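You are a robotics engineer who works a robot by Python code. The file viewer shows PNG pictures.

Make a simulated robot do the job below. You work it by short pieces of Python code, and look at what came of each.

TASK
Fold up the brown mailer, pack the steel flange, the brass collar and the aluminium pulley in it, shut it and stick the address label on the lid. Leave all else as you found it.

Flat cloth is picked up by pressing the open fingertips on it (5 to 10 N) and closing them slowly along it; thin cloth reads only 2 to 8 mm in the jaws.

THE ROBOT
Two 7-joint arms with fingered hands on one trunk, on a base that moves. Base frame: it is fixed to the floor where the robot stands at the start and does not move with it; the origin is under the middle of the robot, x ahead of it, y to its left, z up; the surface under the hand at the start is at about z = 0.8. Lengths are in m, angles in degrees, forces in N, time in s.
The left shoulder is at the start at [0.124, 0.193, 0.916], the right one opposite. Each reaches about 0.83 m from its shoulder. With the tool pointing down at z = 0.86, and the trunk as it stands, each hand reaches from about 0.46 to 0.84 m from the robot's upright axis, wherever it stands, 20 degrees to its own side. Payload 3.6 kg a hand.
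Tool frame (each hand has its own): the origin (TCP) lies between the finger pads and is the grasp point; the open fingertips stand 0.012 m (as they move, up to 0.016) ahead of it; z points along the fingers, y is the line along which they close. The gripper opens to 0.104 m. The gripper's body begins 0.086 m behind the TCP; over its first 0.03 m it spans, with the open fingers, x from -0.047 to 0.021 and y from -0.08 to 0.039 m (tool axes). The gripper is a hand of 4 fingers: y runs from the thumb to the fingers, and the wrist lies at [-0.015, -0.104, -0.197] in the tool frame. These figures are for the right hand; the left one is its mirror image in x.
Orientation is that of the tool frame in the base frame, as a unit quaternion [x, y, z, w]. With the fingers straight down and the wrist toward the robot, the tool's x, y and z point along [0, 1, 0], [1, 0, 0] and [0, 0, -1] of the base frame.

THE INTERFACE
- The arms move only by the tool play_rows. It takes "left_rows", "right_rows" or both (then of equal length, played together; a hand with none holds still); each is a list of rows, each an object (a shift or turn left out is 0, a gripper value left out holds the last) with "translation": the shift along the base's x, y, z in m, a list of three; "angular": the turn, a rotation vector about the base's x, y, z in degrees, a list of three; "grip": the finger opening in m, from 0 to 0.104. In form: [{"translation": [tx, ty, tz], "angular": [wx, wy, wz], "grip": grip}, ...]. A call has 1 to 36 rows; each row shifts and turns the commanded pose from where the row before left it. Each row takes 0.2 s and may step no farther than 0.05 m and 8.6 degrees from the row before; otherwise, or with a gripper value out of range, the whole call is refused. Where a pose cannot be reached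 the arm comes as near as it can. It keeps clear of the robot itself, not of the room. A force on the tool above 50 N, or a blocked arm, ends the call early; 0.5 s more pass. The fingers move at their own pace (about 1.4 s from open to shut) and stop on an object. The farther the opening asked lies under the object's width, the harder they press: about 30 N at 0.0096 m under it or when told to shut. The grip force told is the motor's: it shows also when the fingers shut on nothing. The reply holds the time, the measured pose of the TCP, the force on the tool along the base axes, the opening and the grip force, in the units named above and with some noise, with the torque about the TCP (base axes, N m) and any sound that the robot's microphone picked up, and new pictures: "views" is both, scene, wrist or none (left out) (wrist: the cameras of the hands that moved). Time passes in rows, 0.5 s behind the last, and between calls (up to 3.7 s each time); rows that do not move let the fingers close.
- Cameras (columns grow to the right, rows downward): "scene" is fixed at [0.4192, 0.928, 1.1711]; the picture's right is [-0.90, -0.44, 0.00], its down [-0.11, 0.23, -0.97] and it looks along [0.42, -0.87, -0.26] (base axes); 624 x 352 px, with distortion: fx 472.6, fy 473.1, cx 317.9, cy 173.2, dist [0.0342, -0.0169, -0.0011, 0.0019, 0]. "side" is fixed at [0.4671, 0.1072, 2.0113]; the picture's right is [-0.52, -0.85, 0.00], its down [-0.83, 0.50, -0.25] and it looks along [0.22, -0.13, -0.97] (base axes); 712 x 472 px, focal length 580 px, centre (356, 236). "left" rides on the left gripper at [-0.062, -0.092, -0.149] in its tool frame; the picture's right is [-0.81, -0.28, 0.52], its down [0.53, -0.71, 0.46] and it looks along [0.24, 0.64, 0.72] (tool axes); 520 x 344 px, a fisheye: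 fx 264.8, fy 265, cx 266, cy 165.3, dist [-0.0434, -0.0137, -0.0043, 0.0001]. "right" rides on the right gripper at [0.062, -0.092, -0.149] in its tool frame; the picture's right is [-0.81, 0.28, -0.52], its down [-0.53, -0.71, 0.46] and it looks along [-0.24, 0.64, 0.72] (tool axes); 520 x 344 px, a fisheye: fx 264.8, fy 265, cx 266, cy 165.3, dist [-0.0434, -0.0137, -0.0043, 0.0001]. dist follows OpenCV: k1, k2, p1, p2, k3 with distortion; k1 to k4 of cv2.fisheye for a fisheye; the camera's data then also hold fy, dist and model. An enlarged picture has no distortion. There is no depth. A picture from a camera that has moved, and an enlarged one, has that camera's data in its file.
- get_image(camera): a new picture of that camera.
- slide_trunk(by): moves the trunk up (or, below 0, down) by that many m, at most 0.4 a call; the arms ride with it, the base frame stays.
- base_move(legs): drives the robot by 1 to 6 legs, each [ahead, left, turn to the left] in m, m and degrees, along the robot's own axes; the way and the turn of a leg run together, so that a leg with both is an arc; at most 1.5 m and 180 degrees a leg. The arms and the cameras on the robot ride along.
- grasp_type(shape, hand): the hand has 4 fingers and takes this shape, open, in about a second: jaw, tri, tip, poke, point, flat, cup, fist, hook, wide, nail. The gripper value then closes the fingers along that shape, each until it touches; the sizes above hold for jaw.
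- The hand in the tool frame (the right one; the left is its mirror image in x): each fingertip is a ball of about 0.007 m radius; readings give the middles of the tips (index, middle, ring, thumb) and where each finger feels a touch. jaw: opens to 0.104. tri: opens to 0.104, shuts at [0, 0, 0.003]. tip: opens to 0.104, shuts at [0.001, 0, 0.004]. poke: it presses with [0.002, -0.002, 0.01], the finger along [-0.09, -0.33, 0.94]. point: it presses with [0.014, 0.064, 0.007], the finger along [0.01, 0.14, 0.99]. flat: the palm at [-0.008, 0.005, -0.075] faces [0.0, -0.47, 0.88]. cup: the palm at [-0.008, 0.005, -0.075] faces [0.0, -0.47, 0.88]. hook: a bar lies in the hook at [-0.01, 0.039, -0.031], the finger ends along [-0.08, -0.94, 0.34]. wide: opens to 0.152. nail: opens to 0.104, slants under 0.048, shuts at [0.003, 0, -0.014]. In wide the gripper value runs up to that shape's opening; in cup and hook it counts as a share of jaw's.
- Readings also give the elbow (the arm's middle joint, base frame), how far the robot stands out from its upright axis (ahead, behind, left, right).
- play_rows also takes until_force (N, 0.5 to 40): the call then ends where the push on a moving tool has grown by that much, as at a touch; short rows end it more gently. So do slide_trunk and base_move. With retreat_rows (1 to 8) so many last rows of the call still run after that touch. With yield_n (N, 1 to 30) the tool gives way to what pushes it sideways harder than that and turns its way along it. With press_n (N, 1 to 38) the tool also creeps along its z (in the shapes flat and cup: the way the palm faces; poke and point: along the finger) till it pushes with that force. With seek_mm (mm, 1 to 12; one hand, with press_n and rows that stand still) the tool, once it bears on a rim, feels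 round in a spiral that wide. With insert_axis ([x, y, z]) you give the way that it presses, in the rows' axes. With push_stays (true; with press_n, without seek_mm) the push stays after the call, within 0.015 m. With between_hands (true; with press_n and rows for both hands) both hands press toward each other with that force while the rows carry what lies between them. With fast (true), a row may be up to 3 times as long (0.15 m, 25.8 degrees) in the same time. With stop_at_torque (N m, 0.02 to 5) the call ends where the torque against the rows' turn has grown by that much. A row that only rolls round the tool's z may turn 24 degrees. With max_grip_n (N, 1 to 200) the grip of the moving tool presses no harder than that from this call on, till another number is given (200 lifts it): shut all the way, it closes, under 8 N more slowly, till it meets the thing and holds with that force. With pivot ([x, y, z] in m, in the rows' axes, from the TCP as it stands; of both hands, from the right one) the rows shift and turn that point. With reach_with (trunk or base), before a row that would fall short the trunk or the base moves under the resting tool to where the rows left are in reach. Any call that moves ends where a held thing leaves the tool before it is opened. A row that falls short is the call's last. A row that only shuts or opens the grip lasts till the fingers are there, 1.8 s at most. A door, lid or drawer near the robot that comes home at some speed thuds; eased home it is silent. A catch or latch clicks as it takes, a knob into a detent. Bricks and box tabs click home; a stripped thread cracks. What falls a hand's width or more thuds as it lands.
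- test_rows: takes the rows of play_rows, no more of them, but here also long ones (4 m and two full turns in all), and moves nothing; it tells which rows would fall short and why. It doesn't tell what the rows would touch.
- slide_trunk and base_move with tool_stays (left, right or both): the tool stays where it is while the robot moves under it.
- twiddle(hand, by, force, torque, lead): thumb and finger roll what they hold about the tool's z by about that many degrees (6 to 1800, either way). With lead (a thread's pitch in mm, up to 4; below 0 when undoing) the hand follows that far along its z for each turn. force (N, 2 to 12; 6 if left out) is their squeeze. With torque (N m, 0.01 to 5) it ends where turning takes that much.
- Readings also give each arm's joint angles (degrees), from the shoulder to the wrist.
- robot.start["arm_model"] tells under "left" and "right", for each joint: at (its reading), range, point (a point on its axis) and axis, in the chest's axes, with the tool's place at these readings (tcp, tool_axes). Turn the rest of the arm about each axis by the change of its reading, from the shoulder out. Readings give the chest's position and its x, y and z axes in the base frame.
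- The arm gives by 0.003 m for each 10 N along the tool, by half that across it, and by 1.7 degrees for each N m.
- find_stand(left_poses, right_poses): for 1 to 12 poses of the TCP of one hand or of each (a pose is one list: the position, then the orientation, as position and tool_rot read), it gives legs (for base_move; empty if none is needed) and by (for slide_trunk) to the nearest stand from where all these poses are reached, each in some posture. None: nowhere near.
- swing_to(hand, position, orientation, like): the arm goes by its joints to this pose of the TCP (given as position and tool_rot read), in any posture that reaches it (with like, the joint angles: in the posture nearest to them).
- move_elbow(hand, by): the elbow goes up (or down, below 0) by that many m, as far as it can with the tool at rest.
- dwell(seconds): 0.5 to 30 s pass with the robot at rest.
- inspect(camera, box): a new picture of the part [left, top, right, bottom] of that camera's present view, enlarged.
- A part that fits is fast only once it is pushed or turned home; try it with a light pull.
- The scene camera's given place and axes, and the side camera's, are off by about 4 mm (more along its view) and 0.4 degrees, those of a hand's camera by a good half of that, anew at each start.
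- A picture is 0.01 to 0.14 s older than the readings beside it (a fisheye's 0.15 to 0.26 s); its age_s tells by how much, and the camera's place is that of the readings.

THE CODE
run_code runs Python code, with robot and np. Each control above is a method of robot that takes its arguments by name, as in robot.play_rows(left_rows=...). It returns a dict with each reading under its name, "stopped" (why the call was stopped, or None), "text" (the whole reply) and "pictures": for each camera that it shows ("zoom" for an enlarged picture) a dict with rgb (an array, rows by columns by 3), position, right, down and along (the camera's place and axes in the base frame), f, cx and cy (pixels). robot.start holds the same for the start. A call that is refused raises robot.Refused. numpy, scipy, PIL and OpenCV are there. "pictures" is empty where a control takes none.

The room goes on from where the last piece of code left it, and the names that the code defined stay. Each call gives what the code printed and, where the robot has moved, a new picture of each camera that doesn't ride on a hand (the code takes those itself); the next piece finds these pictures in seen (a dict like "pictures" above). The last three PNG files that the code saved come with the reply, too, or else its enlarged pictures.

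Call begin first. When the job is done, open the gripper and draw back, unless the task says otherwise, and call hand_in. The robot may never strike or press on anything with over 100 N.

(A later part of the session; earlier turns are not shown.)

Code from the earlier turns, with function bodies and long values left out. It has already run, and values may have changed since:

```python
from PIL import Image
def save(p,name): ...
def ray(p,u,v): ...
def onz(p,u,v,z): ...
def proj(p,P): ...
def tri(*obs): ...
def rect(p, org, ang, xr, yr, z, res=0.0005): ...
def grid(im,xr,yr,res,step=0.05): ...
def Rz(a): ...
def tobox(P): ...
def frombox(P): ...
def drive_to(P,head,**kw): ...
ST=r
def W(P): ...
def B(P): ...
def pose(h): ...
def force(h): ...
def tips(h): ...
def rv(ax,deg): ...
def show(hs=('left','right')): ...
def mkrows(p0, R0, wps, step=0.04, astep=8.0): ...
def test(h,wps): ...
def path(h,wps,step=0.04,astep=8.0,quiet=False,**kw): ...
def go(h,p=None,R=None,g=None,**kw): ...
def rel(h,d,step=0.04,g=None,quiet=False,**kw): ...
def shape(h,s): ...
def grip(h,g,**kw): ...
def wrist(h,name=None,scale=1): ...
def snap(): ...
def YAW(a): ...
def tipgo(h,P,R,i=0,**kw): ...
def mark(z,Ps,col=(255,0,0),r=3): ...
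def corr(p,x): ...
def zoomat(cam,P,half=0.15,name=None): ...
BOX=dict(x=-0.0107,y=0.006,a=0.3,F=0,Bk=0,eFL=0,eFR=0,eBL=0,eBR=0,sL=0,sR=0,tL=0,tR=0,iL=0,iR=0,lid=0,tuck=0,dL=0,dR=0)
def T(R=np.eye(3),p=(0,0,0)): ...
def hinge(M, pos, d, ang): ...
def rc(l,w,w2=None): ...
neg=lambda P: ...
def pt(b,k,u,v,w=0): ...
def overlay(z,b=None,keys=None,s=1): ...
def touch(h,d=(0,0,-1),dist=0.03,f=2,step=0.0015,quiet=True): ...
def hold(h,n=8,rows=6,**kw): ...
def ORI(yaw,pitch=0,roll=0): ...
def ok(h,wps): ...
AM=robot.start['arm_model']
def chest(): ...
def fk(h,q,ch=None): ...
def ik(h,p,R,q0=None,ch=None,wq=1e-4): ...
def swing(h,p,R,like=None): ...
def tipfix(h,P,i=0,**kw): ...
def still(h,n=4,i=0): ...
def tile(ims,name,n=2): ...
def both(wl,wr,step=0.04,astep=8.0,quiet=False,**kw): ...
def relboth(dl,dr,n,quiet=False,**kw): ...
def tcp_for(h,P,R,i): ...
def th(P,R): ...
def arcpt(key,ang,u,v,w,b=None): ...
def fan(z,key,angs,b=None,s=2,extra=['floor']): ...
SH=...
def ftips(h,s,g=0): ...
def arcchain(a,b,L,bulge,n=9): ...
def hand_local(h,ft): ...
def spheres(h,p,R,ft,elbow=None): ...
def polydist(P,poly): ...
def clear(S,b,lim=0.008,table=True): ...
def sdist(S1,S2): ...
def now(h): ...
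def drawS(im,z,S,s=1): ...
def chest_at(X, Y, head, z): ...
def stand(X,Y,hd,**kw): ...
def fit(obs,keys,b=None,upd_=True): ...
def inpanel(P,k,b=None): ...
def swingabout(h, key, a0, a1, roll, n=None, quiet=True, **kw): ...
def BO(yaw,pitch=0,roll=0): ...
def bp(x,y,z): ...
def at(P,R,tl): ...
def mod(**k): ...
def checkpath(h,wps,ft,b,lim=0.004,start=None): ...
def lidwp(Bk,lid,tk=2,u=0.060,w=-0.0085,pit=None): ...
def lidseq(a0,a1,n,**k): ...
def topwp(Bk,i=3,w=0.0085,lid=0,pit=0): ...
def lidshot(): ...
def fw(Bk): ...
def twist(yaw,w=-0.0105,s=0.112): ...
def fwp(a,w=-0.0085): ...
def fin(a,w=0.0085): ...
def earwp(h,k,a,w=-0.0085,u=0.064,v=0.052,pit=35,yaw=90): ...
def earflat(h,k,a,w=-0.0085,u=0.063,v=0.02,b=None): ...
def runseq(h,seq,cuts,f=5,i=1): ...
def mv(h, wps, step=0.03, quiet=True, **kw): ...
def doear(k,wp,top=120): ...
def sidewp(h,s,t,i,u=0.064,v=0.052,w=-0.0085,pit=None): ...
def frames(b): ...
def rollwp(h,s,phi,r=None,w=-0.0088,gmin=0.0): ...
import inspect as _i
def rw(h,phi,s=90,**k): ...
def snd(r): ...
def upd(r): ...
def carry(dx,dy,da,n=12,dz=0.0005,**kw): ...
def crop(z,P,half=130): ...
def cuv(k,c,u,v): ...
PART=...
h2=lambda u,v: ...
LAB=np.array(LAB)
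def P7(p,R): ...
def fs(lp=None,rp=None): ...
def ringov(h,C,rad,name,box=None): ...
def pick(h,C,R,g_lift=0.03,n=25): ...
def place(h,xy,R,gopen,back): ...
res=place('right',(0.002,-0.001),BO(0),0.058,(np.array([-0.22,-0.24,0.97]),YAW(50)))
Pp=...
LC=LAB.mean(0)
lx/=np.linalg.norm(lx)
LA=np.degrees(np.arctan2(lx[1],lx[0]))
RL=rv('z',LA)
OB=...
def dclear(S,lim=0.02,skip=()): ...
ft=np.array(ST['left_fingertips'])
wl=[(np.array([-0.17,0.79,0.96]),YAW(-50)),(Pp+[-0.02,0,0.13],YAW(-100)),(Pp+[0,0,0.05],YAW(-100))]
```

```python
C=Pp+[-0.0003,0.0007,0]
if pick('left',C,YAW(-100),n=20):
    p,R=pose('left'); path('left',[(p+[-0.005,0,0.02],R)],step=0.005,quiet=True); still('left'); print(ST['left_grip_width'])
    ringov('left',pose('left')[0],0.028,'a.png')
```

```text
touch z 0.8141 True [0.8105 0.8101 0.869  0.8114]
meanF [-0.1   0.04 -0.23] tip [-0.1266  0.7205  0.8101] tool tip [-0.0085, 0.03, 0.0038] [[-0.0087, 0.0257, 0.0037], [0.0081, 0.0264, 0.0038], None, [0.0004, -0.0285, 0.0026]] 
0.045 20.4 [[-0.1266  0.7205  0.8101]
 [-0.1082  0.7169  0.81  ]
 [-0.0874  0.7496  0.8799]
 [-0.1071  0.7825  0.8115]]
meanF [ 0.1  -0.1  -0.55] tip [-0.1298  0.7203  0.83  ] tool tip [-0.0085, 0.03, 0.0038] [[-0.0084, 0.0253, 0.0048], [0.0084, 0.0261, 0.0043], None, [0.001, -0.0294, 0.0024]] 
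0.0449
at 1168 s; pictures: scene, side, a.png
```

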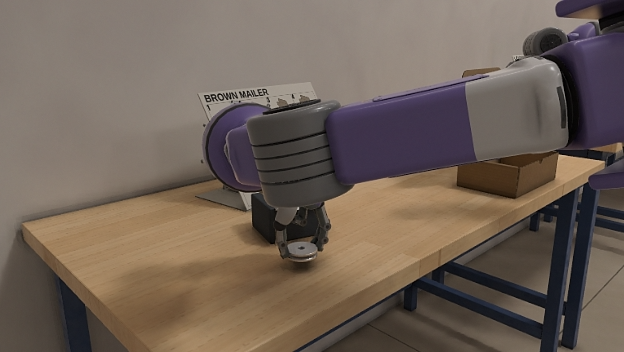

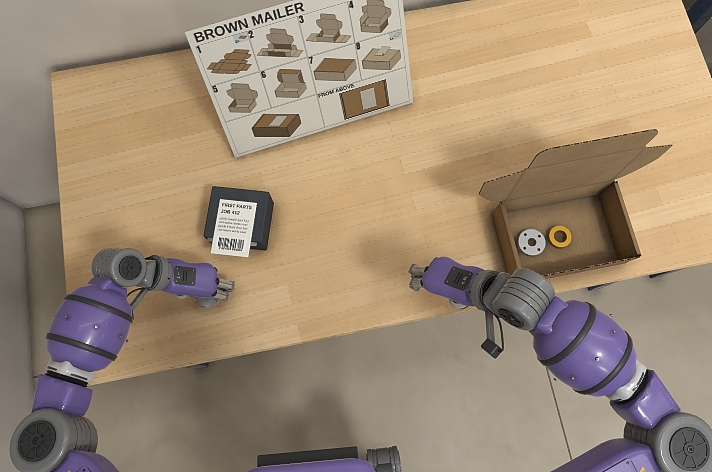

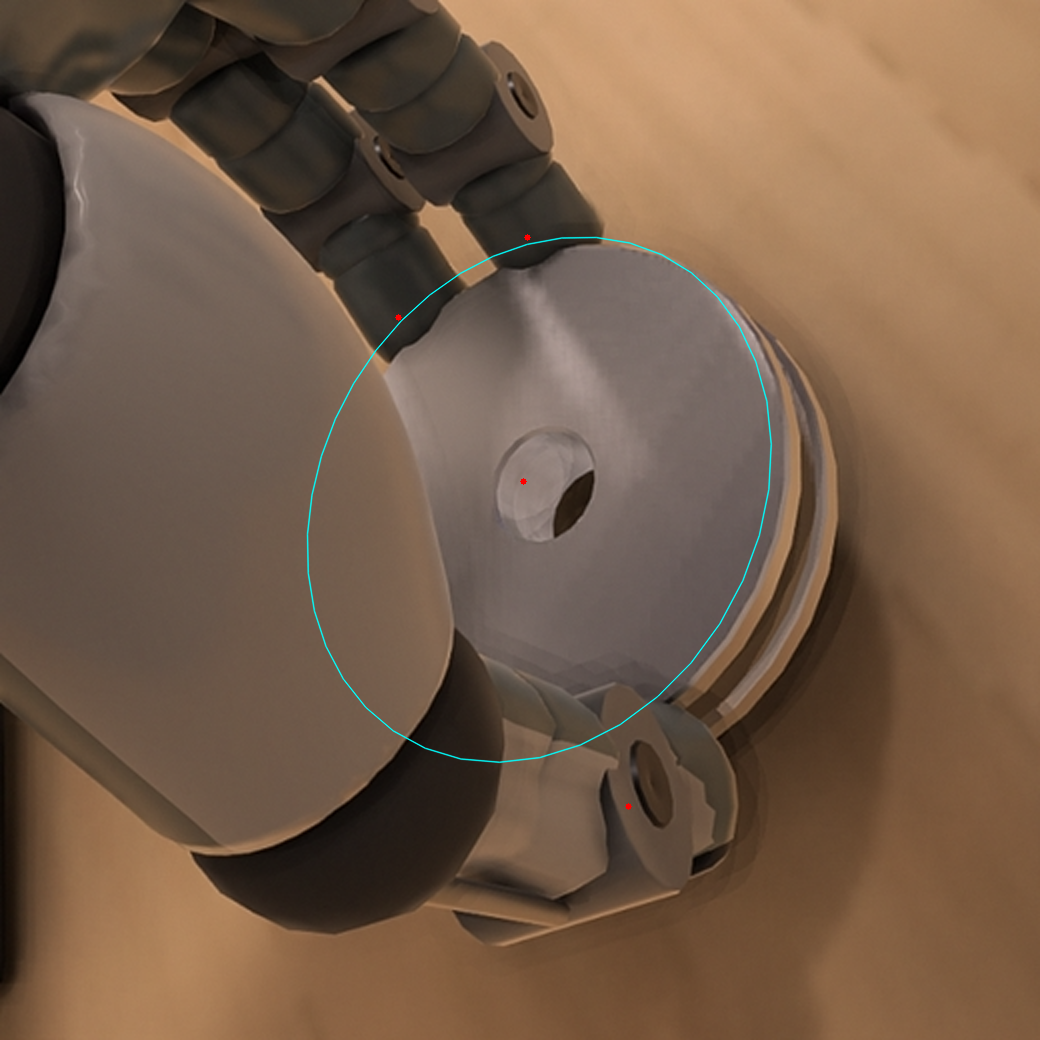

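```python
p,R=pose('left')
wl=[(p+[-0.04,0,0.05],R),(np.array([-0.19,0.77,0.96]),YAW(-70)),(np.array([-0.195,0.80,0.97]),YAW(0))]
if ok('left',wl):
    path('left',wl,step=0.02,quiet=True)
    stand(-0.66,-0.10,0)
    print(sdist(now('right'),spheres('left',bp(0,-0.06,0.9),BO(0),np.array(ST['left_fingertips']))))
    res=place('left',(0.002,-0.0595),BO(0),0.066,(np.array([-0.20,0.15,0.97]),YAW(0))); print(res)
zd=zoomat('side',bp(0,0,0.88),0.26,'c.png')
```

```text
every row is in reach
stand [-0.6613 -0.1151] 0.1 None
('idx', 'cam', np.float64(0.167))
clear
every row is in reach
touch [-0.1298 -0.0513  0.8168] True
meanF [ 0.03 -0.03  0.34] tip [-0.0987 -0.0615  0.8123] tool tip [-0.0091, 0.0304, 0.004] [[-0.0073, 0.0251, 0.0038], [0.0066, 0.0255, 0.0046], None, [-0.0002, -0.0287, 0.0031]] 
left w 0.0661 gf 0.1 [[-0.0098, 0.0402, 0.0042], [0.0082, 0.04, 0.0035], [0.0253, -0.007, -0.0569], [0.0, -0.0407, 0.003]]
meanF [-0.01  0.05 -0.03] tip [-0.0889 -0.0622  0.812 ] tool tip [-0.0098, 0.0402, 0.0042] None 
True
at 1208 s; pictures: scene, side, c.png
```

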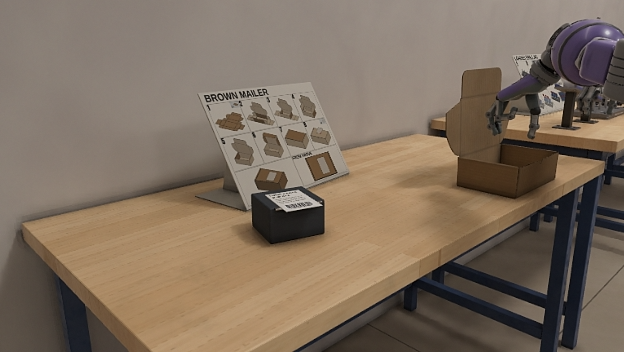

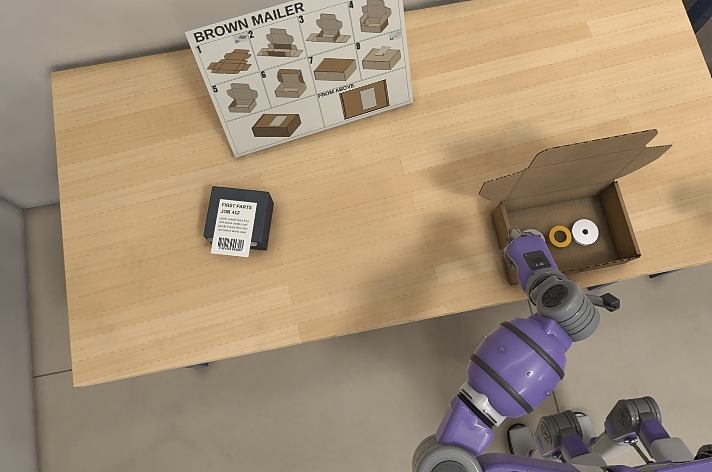

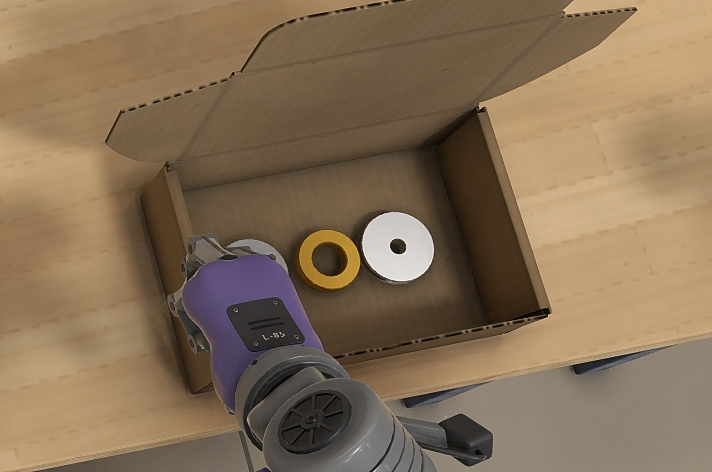

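```python
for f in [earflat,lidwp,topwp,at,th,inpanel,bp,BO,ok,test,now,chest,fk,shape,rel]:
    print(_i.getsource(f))
print({k:np.round(v(0.0),4).tolist() for k,v in SH.items()})
print(AM['left']['range'])
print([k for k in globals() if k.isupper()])
```

```text
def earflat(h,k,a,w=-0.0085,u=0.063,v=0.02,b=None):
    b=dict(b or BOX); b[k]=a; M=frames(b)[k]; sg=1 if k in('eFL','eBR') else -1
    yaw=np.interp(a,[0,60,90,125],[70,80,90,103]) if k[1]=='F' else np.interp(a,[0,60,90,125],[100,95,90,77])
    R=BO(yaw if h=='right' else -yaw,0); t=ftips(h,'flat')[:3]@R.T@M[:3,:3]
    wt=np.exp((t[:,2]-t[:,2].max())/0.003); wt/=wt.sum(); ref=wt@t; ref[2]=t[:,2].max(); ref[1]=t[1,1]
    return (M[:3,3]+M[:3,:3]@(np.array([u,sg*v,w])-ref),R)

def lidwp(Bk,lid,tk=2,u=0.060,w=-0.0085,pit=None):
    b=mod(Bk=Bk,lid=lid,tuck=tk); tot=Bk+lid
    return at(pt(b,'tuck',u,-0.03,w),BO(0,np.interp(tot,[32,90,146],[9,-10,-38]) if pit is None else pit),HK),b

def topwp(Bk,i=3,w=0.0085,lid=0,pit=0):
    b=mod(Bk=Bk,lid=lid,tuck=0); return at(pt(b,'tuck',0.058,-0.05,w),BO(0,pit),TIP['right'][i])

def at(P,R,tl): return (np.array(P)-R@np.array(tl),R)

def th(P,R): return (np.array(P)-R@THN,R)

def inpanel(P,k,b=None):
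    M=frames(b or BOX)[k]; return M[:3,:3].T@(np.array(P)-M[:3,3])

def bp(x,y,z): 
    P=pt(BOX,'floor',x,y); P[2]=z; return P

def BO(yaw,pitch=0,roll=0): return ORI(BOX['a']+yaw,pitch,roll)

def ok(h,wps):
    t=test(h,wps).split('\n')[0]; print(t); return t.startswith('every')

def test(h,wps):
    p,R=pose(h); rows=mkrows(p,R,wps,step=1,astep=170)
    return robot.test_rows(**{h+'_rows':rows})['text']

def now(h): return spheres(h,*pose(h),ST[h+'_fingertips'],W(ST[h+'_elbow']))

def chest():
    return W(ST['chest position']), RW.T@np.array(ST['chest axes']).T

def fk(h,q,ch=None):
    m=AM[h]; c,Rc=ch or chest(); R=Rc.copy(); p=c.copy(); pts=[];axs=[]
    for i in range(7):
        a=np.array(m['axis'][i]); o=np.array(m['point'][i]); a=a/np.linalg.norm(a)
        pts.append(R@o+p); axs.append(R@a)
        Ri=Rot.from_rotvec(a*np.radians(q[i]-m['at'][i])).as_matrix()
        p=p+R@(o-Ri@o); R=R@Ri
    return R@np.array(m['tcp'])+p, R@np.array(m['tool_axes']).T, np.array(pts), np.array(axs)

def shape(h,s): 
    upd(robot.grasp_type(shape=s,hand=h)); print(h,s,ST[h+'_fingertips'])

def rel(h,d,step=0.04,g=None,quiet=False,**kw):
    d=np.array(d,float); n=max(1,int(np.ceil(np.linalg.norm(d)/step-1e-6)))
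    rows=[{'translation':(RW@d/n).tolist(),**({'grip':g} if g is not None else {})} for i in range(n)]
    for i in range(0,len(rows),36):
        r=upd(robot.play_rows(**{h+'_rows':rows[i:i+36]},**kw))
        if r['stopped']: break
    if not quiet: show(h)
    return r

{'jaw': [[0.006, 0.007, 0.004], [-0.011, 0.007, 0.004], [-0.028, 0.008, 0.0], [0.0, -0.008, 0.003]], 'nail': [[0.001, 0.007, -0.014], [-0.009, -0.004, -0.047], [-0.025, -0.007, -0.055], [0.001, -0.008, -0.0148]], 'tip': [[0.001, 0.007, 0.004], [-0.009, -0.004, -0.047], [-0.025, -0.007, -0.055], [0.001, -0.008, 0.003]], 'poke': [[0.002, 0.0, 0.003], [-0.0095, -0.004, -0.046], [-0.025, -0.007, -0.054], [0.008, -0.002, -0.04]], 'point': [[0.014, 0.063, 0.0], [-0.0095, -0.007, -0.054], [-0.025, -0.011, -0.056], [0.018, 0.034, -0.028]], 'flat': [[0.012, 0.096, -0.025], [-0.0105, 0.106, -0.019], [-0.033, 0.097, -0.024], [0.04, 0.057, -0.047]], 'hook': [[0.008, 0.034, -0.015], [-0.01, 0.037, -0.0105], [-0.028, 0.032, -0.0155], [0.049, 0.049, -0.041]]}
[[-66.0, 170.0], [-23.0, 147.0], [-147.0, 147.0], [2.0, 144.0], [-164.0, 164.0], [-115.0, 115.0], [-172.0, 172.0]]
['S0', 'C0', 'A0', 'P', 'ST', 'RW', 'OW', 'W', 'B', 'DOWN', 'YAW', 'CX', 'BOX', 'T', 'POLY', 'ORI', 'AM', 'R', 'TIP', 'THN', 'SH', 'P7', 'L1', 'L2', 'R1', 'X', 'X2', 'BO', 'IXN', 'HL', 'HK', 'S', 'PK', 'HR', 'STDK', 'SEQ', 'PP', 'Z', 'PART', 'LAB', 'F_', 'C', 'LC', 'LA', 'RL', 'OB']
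at 1208 s; pictures: none, as the robot has not moved
```

```python
both([(np.array([-0.25,0.21,0.97]),YAW(-70))],[(np.array([-0.25,-0.36,0.97]),YAW(60))],step=0.03,quiet=True)
upd(robot.slide_trunk(by=0.12)); print(ST['stopped'])
stand(-0.60,0.005,0); show(); print(W(ST['chest position']),fk('left',ST['left_joint angles'])[2][1])
def dustwp(h,a,w=-0.0085,u=0.057,v=0.092,b=None,pit=0):
    k='dL' if h=='left' else 'dR'; sg=-1 if k=='dL' else 1
    b=dict(b or BOX); b[k]=a; M=frames(b)[k]
    yaw=np.interp(a,[0,60,90,125],[100,95,88,75])
    R=BO(yaw if h=='right' else -yaw,pit); t=ftips(h,'flat')[:3]@R.T@M[:3,:3]
    wt=np.exp((t[:,2]-t[:,2].max())/0.003); wt/=wt.sum(); ref=wt@t; ref[2]=t[:,2].max(); ref[1]=t[1,1]
    return (M[:3,3]+M[:3,:3]@(np.array([u,sg*v,w])-ref),R),b
def holdtop(h,v=0.03,u=0.045,b=None,pit=0):
    b=b or BOX; return (pt(b,'tuck',u,v if h=='left' else -v),BO(0,pit-(90-b['Bk']-b['lid']-b['tuck'])))
q=None; ph_,Rh_=holdtop('right'); qh,e1,e2=ik('right',ph_,Rh_); print('hold',ph_,qh.round(),round(e1,4),round(e2,1))
Sh=spheres('right',ph_,Rh_,ftips('right','jaw',0.003),fk('right',qh)[2][3]); print(clear(Sh,BOX))
for a in [0,15,30,45,60,75,90,105,120]:
    (p,R),b=dustwp('left',a); q,e1,e2=ik('left',p,R,q); S=spheres('left',p,R,ftips('left','flat'),fk('left',q)[2][3])
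    print(a,p.round(3),q.round(),round(e1,4),round(e2,1),clear(S,b),sdist(S,Sh))
```

```text
None
stand [-0.598   0.0092] -0.4 None
t 1214.2 stopped None
  left tri p [-0.1868  0.3296  1.0887] y [ 0.34 -0.94 -0.  ] z [-0.01  0.   -1.  ] F [-0.3 -1.2 -1. ] w 0.0661 gf 0.0 q [66.9, 78.5, -39.5, 102.5, 113.0, -77.9, -49.8]
  right tri p [-0.1898 -0.2411  1.0902] y [0.5  0.87 0.  ] z [ 0. -0. -1.] F [-0.7  0.3 -0.9] w 0.0588 gf 0.1 q [63.2, 73.2, -34.5, 115.7, 100.0, -72.4, -24.7]
[-0.582   0.0106  1.2713] [-0.5617  0.2031  1.2653]
hold [-0.0386 -0.0245  1.0791] [ 85.  19. -56.  93.  38. -98.  54.] 0.0 0.0
tuck/midtip:0 tuck/idxtip:0 tuck/ringtip:1 tuck/thtip:1 tuck/idx:3 tuck/th:3 tuck/mid:6 tuck/ring:7
0 [-0.007  0.267  0.951] [  94.   20.  -62.   11.   99.  -93. -112.] 0.0084 2.7 dL/idx:-1 dL/idxtip:0 ('midtip', 'idxtip', np.float64(0.195))
15 [-0.024  0.268  0.951] [  93.   21.  -62.   11.  100.  -94. -111.] 0.0004 0.1 dL/idxtip:0 dL/idx:1 ('midtip', 'idxtip', np.float64(0.194))
30 [-0.041  0.266  0.952] [ 86.  33. -60.  39. 102. -91. -96.] 0.0 0.0 dL/idxtip:0 dL/idx:2 ('midtip', 'idxtip', np.float64(0.192))
45 [-0.057  0.26   0.953] [ 82.  39. -60.  51. 103. -88. -89.] 0.0 0.0 dL/idxtip:0 dL/idx:3 dL/midtip:6 ('midtip', 'idxtip', np.float64(0.188))
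60 [-0.078  0.254  0.954] [ 79.  44. -59.  63. 104. -84. -83.] 0.0 0.0 dL/idxtip:0 dL/midtip:1 dL/idx:4 dL/mid:7 ('ring', 'idxtip', np.float64(0.185))
75 [-0.1    0.246  0.955] [ 75.  49. -58.  74. 104. -80. -75.] 0.0 0.0 dL/midtip:0 dL/idxtip:7 dL/mid:7 ('ring', 'idxtip', np.float64(0.182))
90 [-0.115  0.232  0.955] [ 73.  52. -58.  82. 103. -75. -68.] 0.0 0.0 dL/midtip:0 dL/mid:7 ('ring', 'idxtip', np.float64(0.173))
105 [-0.128  0.215  0.955] [ 71.  55. -59.  90. 101. -69. -58.] 0.0 0.0 dL/midtip:0 dL/ringtip:6 dL/mid:7 ('ring', 'idxtip', np.float64(0.162))
120 [-0.138  0.194  0.955] [ 70.  56. -59.  97.  96. -64. -47.] 0.0 0.0 dL/midtip:0 dL/ringtip:2 dL/mid:7 dL/ring:8 ('ring', 'idxtip', np.float64(0.15))
at 1214 s; pictures: scene, side
```

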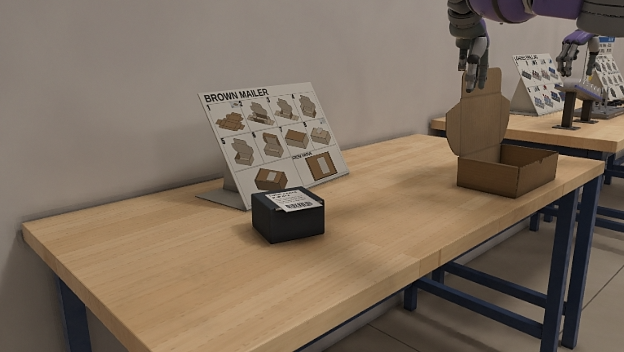

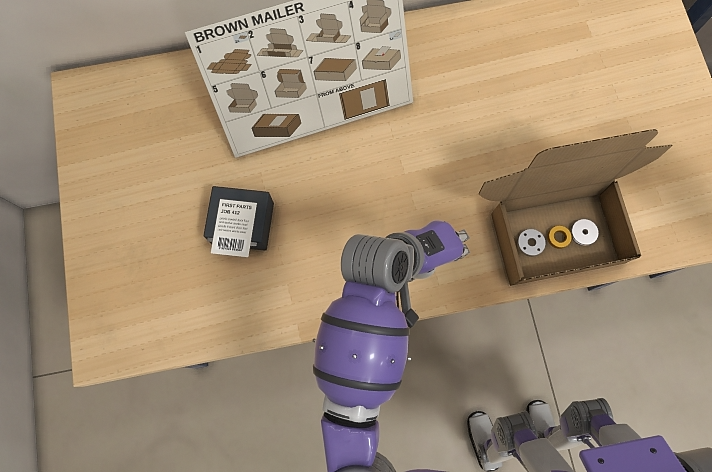

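```python
stand(-0.53,0.005,0)
shape('right','jaw'); grip('right',0.04); shape('left','flat')
zd=zoomat('side',bp(0.03,0,0.93),0.26); zs=zoomat('scene',bp(0.03,0,0.95),0.3)
Image.fromarray(overlay(zs,BOX,['sL','F','Bk','lid','tuck','dL'],2)).save('a.png')
Image.fromarray(overlay(zd,BOX,['sL','F','Bk','lid','tuck','dL','dR'],2)).save('b.png')
ph_,Rh_=holdtop('right')
wr=[(np.array([-0.10,-0.14,1.14]),YAW(30)),(ph_+[0,0,0.06],Rh_),(ph_,Rh_)]
checkpath('right',wr,ftips('right','jaw',0.04),BOX); ok('right',wr)
(p0,R0),_=dustwp('left',0,w=-0.022,u=0.10); (p1,R1),_=dustwp('left',0,w=-0.018)
wl=[(p0+[-0.04,0.03,0.06],R0),(p0,R0),(p1,R1)]
checkpath('left',wl,ftips('left','flat'),BOX); ok('left',wl+[dustwp('left',a)[0] for a in range(0,121,15)])
```

```text
stand [-0.5346  0.0051] -0.1 None
right jaw [[0.0058, 0.057, 0.0028], [-0.011, 0.0588, 0.0048], [-0.0282, 0.0511, 0.002], [0.0003, -0.0582, 0.002]]
right w 0.0403 gf 0.1 [[0.0054, 0.0268, 0.004], [-0.0109, 0.0272, 0.0039], [-0.0276, 0.028, -0.0002], [0.0001, -0.0282, 0.0032]]
left flat [[-0.0109, 0.092, -0.0204], [0.0111, 0.1004, -0.0152], [0.0323, 0.0908, -0.0168], [-0.0456, 0.0537, -0.0475]]
clear
every row is in reach
clear
every row is in reach
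at 1219 s; pictures: scene, side, a.png, b.png
```

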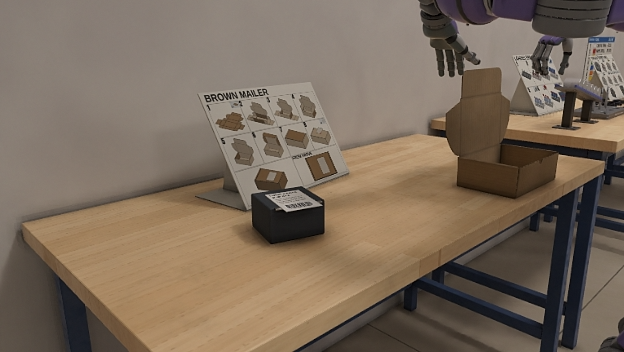

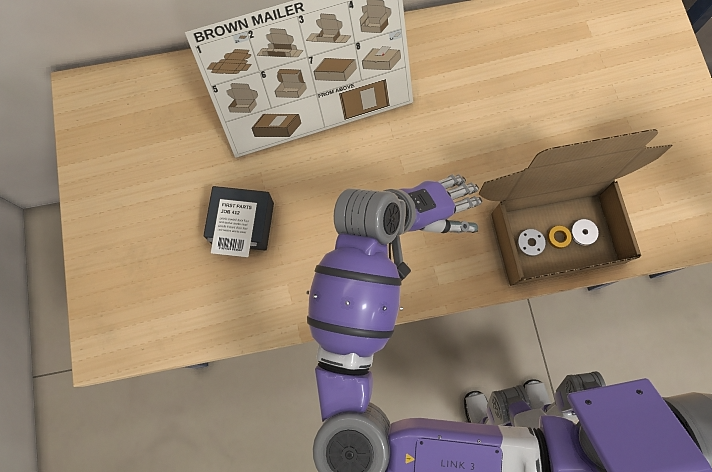

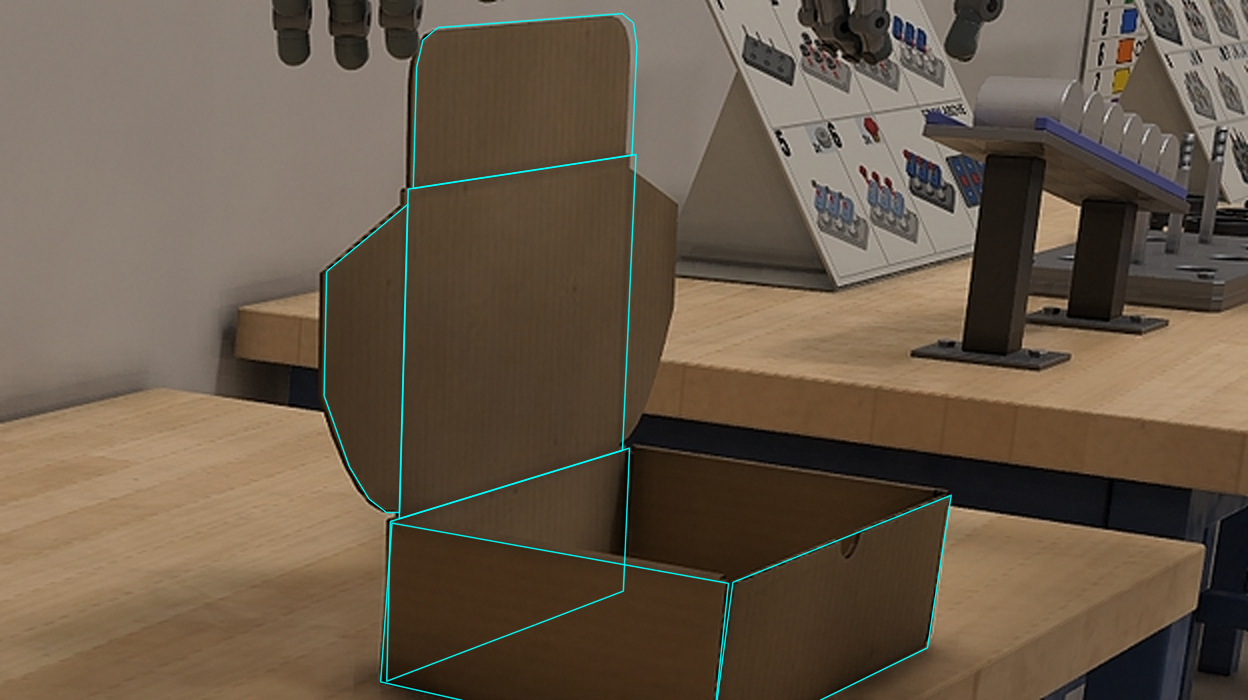

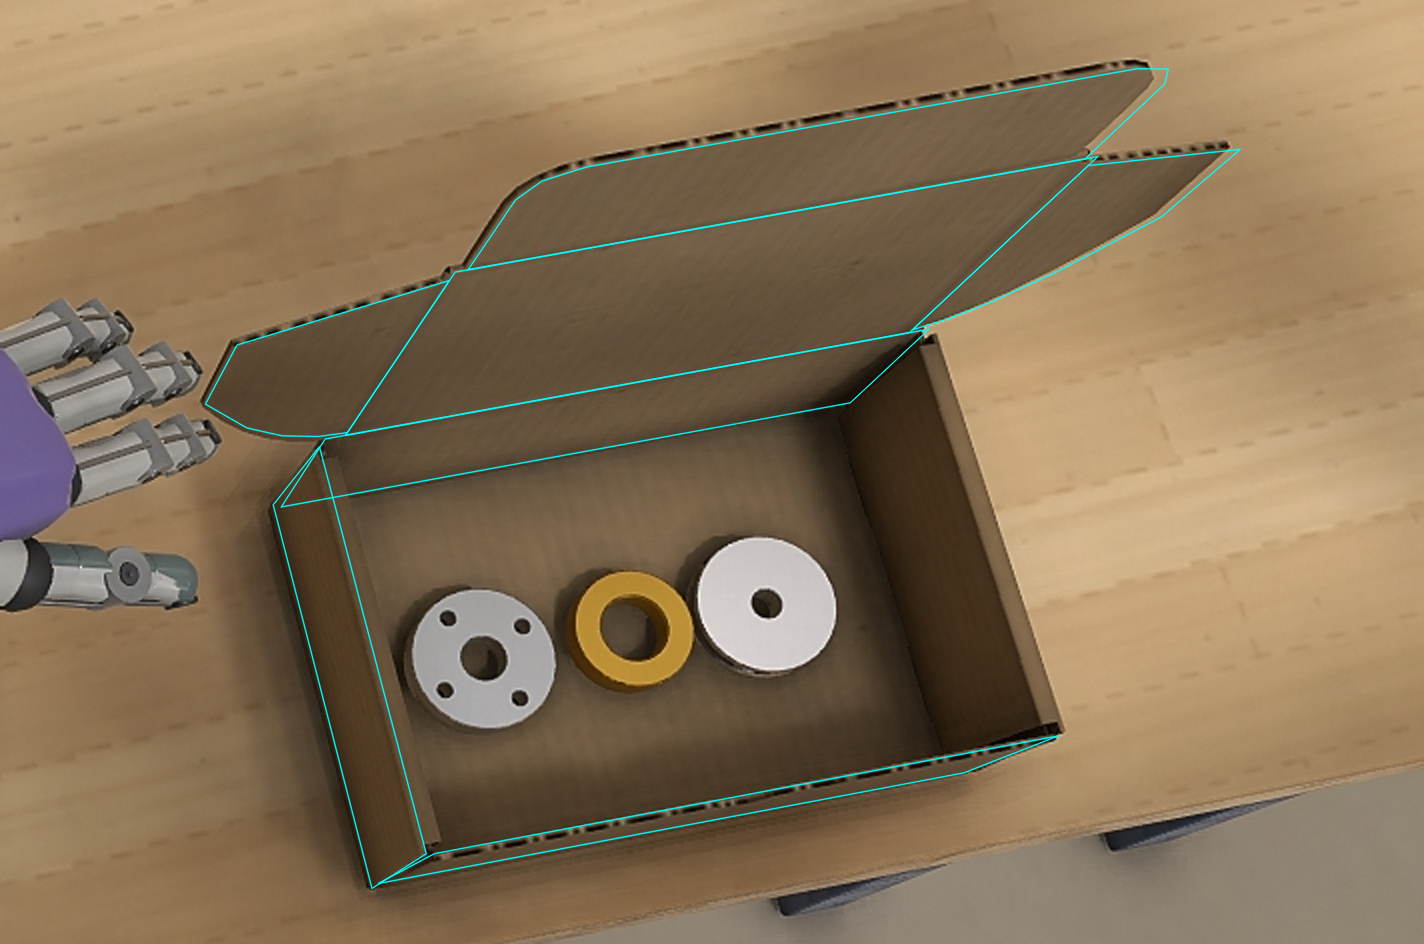

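```python
BOX.update(lid=-0.2,dR=-5)
ph_,Rh_=holdtop('right'); wr=[(np.array([-0.10,-0.14,1.14]),YAW(30)),(ph_+[0,0,0.06],Rh_),(ph_,Rh_)]
mv('right',wr[:1]); r=mv('right',wr[1:],until_force=3)
if not r['stopped']:
    grip('right',0.0,max_grip_n=20); still('right')
    touch('right',[0,0,-1],0.004,4,step=0.0007); still('right')
    mv('left',wl[:1]); r=mv('left',wl[1:],until_force=3); still('left')
wrist('left','a.png',2)
```

```text
right w 0.0002 gf 20.0 [[0.0072, 0.0044, 0.0023], [-0.0111, 0.005, 0.0031], [-0.0276, 0.0047, 0.0011], [0.0002, -0.0081, 0.0028]]
meanF [-0.21 -0.32  0.29] tip [-0.0325 -0.017   1.075 ] tool tip [0.0062, 0.0039, 0.0027] [[0.0062, 0.0005, 0.0038], [-0.0104, 0.0001, 0.0026], [-0.0271, 0.0002, 0.0012], [-0.0005, -0.0024, 0.0017]] 
meanF [ 0.35 -0.21  1.31] tip [-0.0326 -0.0176  1.0742] tool tip [0.0066, 0.0037, 0.0038] [[0.0055, -0.0005, 0.0037], [-0.0113, -0.0006, 0.0041], [-0.0277, -0.0005, 0.0007], [0.0002, -0.0029, 0.0024]] 
meanF [-0.01 -0.18 -0.13] tip [-0.0267  0.1784  0.9728] tool tip [-0.0122, 0.0961, -0.0236] None
at 1242 s; pictures: scene, side, a.png
```

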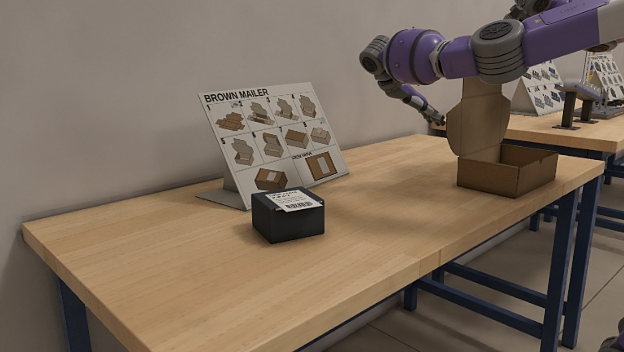

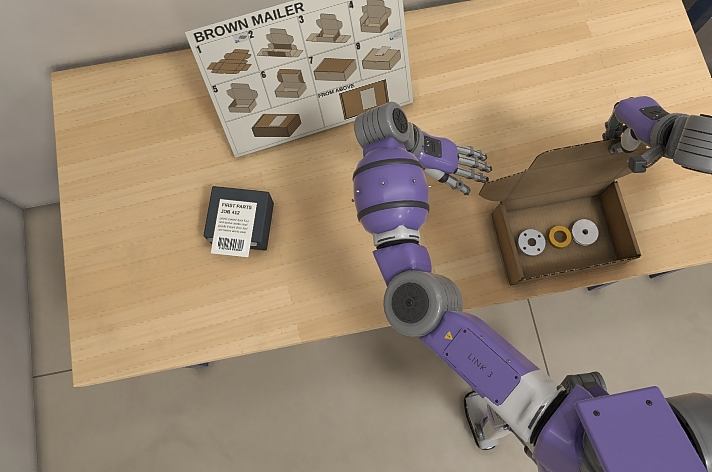

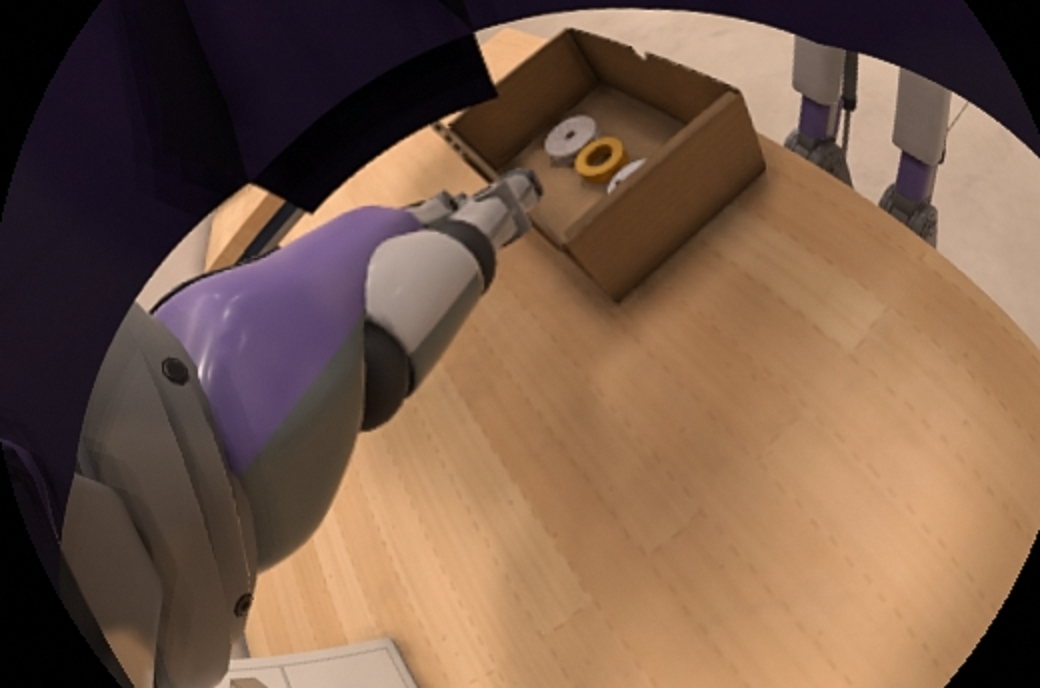

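```python
rel('right',[0,0,-0.0015],step=0.0005,quiet=True); still('right')
seq=[dustwp('left',a)[0] for a in range(0,61,5)]
res=runseq('left',seq,[3,6,9],f=6,i=0); print(force('right'))
zd=zoomat('side',bp(0.03,0,0.93),0.26)
Image.fromarray(overlay(zd,mod(dL=60),['sL','F','Bk','lid','tuck','dL','dR'],2)).save('b.png')
```

```text
meanF [0.2  1.22 4.52] tip [-0.0338 -0.0177  1.0739] tool tip [0.0064, 0.003, 0.0039] [[0.0079, -0.0011, 0.0042], [-0.0108, -0.0011, 0.0033], [-0.028, -0.0008, 0.0008], [-0.0002, -0.0039, 0.0026]] 
meanF [ 1.03 -0.25 -0.11] tip [-0.0441  0.1754  0.9771] tool tip [-0.0121, 0.0957, -0.0245] [[-0.0178, 0.0992, -0.023], None, None, None] 
meanF [ 1.76  0.71 -0.31] tip [-0.059   0.1728  0.9765] tool tip [-0.012, 0.0959, -0.0238] [[-0.0167, 0.1039, -0.0234], None, None, None] 
meanF [1.52 0.49 0.34] tip [-0.0745  0.1685  0.9756] tool tip [-0.0111, 0.097, -0.0236] [[-0.0167, 0.1041, -0.0233], None, None, None] 
meanF [ 1.73  1.68 -0.81] tip [-0.0956  0.1577  0.9844] tool tip [-0.0116, 0.0966, -0.0276] [[-0.0178, 0.1048, -0.0252], None, None, None] 
[-1.4611  1.0561  2.6   ]
at 1255 s; pictures: scene, side, b.png
```

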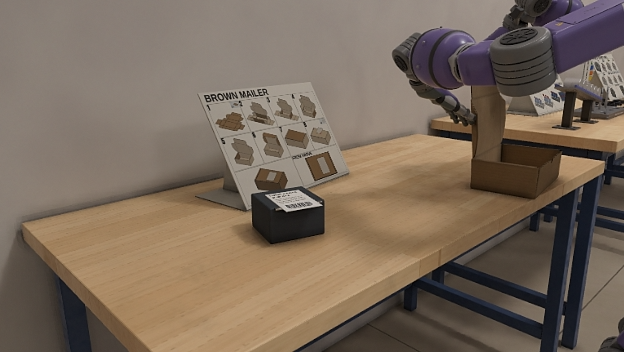

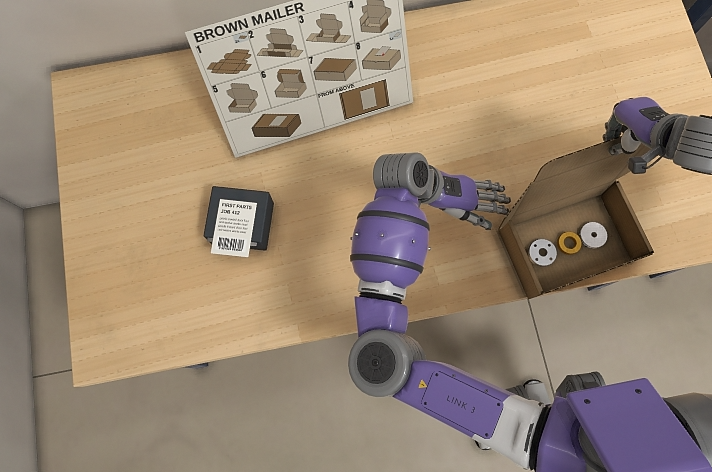

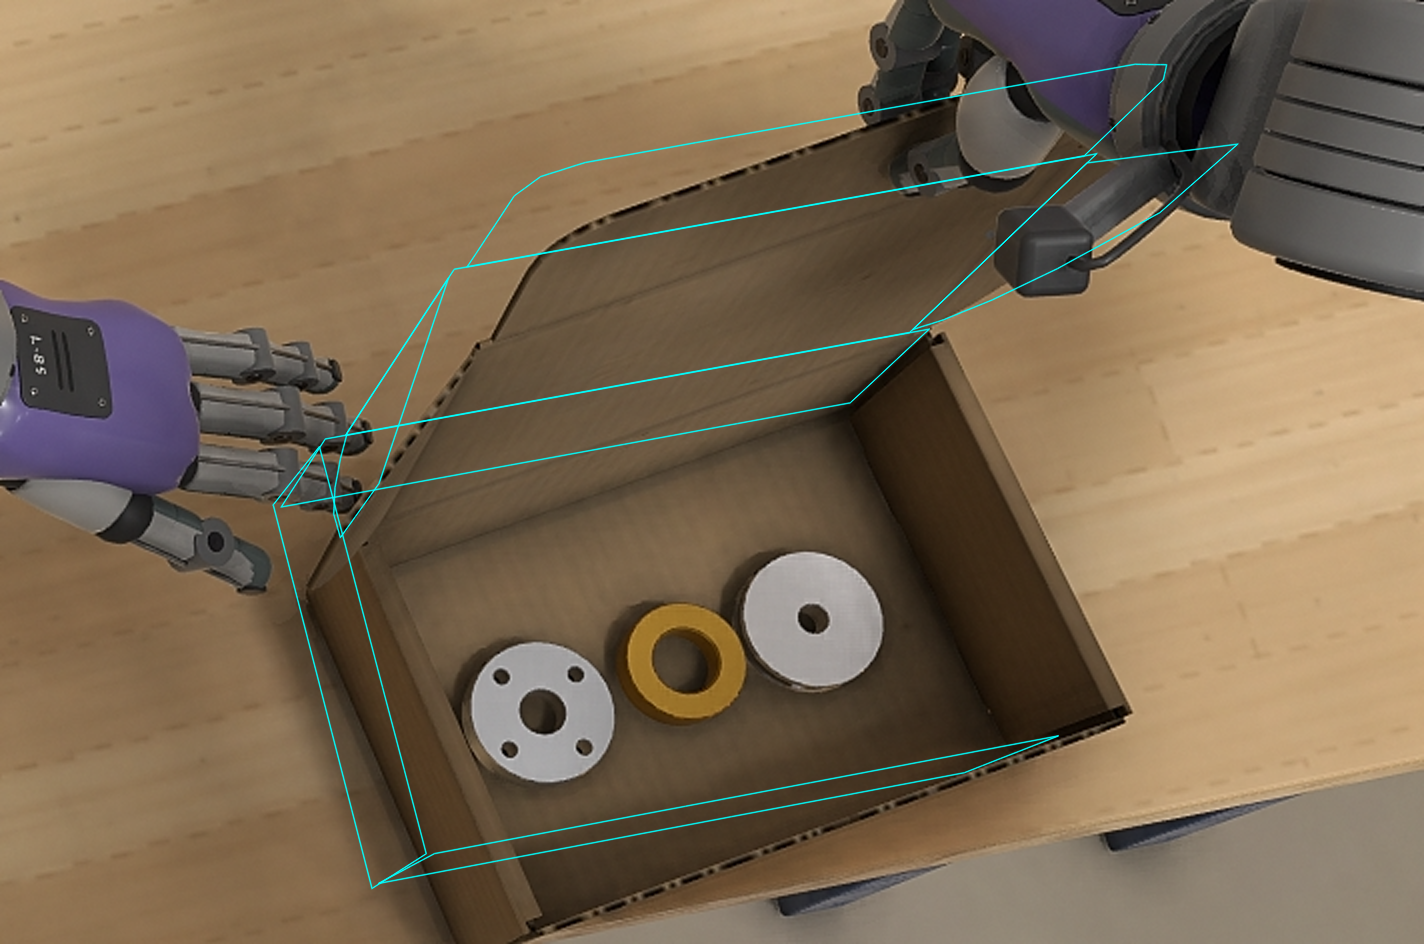

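```python
p,R=pose('left'); print(p,dustwp('left',60)[0][0],ST['left_joint angles'])
path('left',[(p+[0.012,0.02,0],R),(p+[0.02,0.07,0.0],R)],step=0.01,until_force=4)
grip('right',0.04)
p,R=pose('right'); path('right',[(p+[0,0,0.06],R)],step=0.015,until_force=3)
mv('right',[(np.array([-0.13,-0.16,1.14]),YAW(45)),(np.array([-0.17,-0.22,1.02]),YAW(85))])
zd=zoomat('side',bp(0.0,0,0.9),0.28)
Image.fromarray(overlay(zd,mod(a=10,x=-0.148,y=-0.012,dL=12),['sL','F','Bk','lid','tuck','dL','dR'],2)).save('b.png')
```

```text
[-0.075   0.2528  0.9569] [-0.0775  0.2541  0.954 ] [65.2, 52.5, -46.6, 83.8, 100.8, -84.4, -74.9]
t 1258.3 stopped None
  left flat p [-0.0561  0.3248  0.9552] y [-0.1 -1.  -0. ] z [ 0.  0. -1.] F [ 1.  -0.8  0.4] w 0.0 gf 0.0 q [68.7, 52.1, -45.1, 68.2, 101.5, -91.6, -87.9]
  >> right_touch: [[0.0055, -0.0015, 0.0025], [-0.0124, 0.0007, 0.0029], [-0.0265, 0.0034, 0.0001], [-0.0001, -0.004, 0.0033]] | left joints allow a turn about the tool's z of: [100.0, -230.0]
right w 0.0391 gf 0.0 [[0.0045, 0.026, 0.0041], [-0.011, 0.0272, 0.0044], [-0.027, 0.0273, -0.0004], [-0.0002, -0.0278, 0.0037]]
t 1263.0 stopped None
  right jaw p [-0.0378 -0.0236  1.137 ] y [ 1.    0.   -0.06] z [-0.06 -0.   -1.  ] F [ 0.7 -0.7  0.9] w 0.0395 gf 0.0 q [98.9, 25.5, -66.0, 107.7, 54.5, -102.9, 69.8]
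  >> right joints allow a turn about the tool's z of: [120.0, -150.0]
at 1266 s; pictures: scene, side, b.png
```

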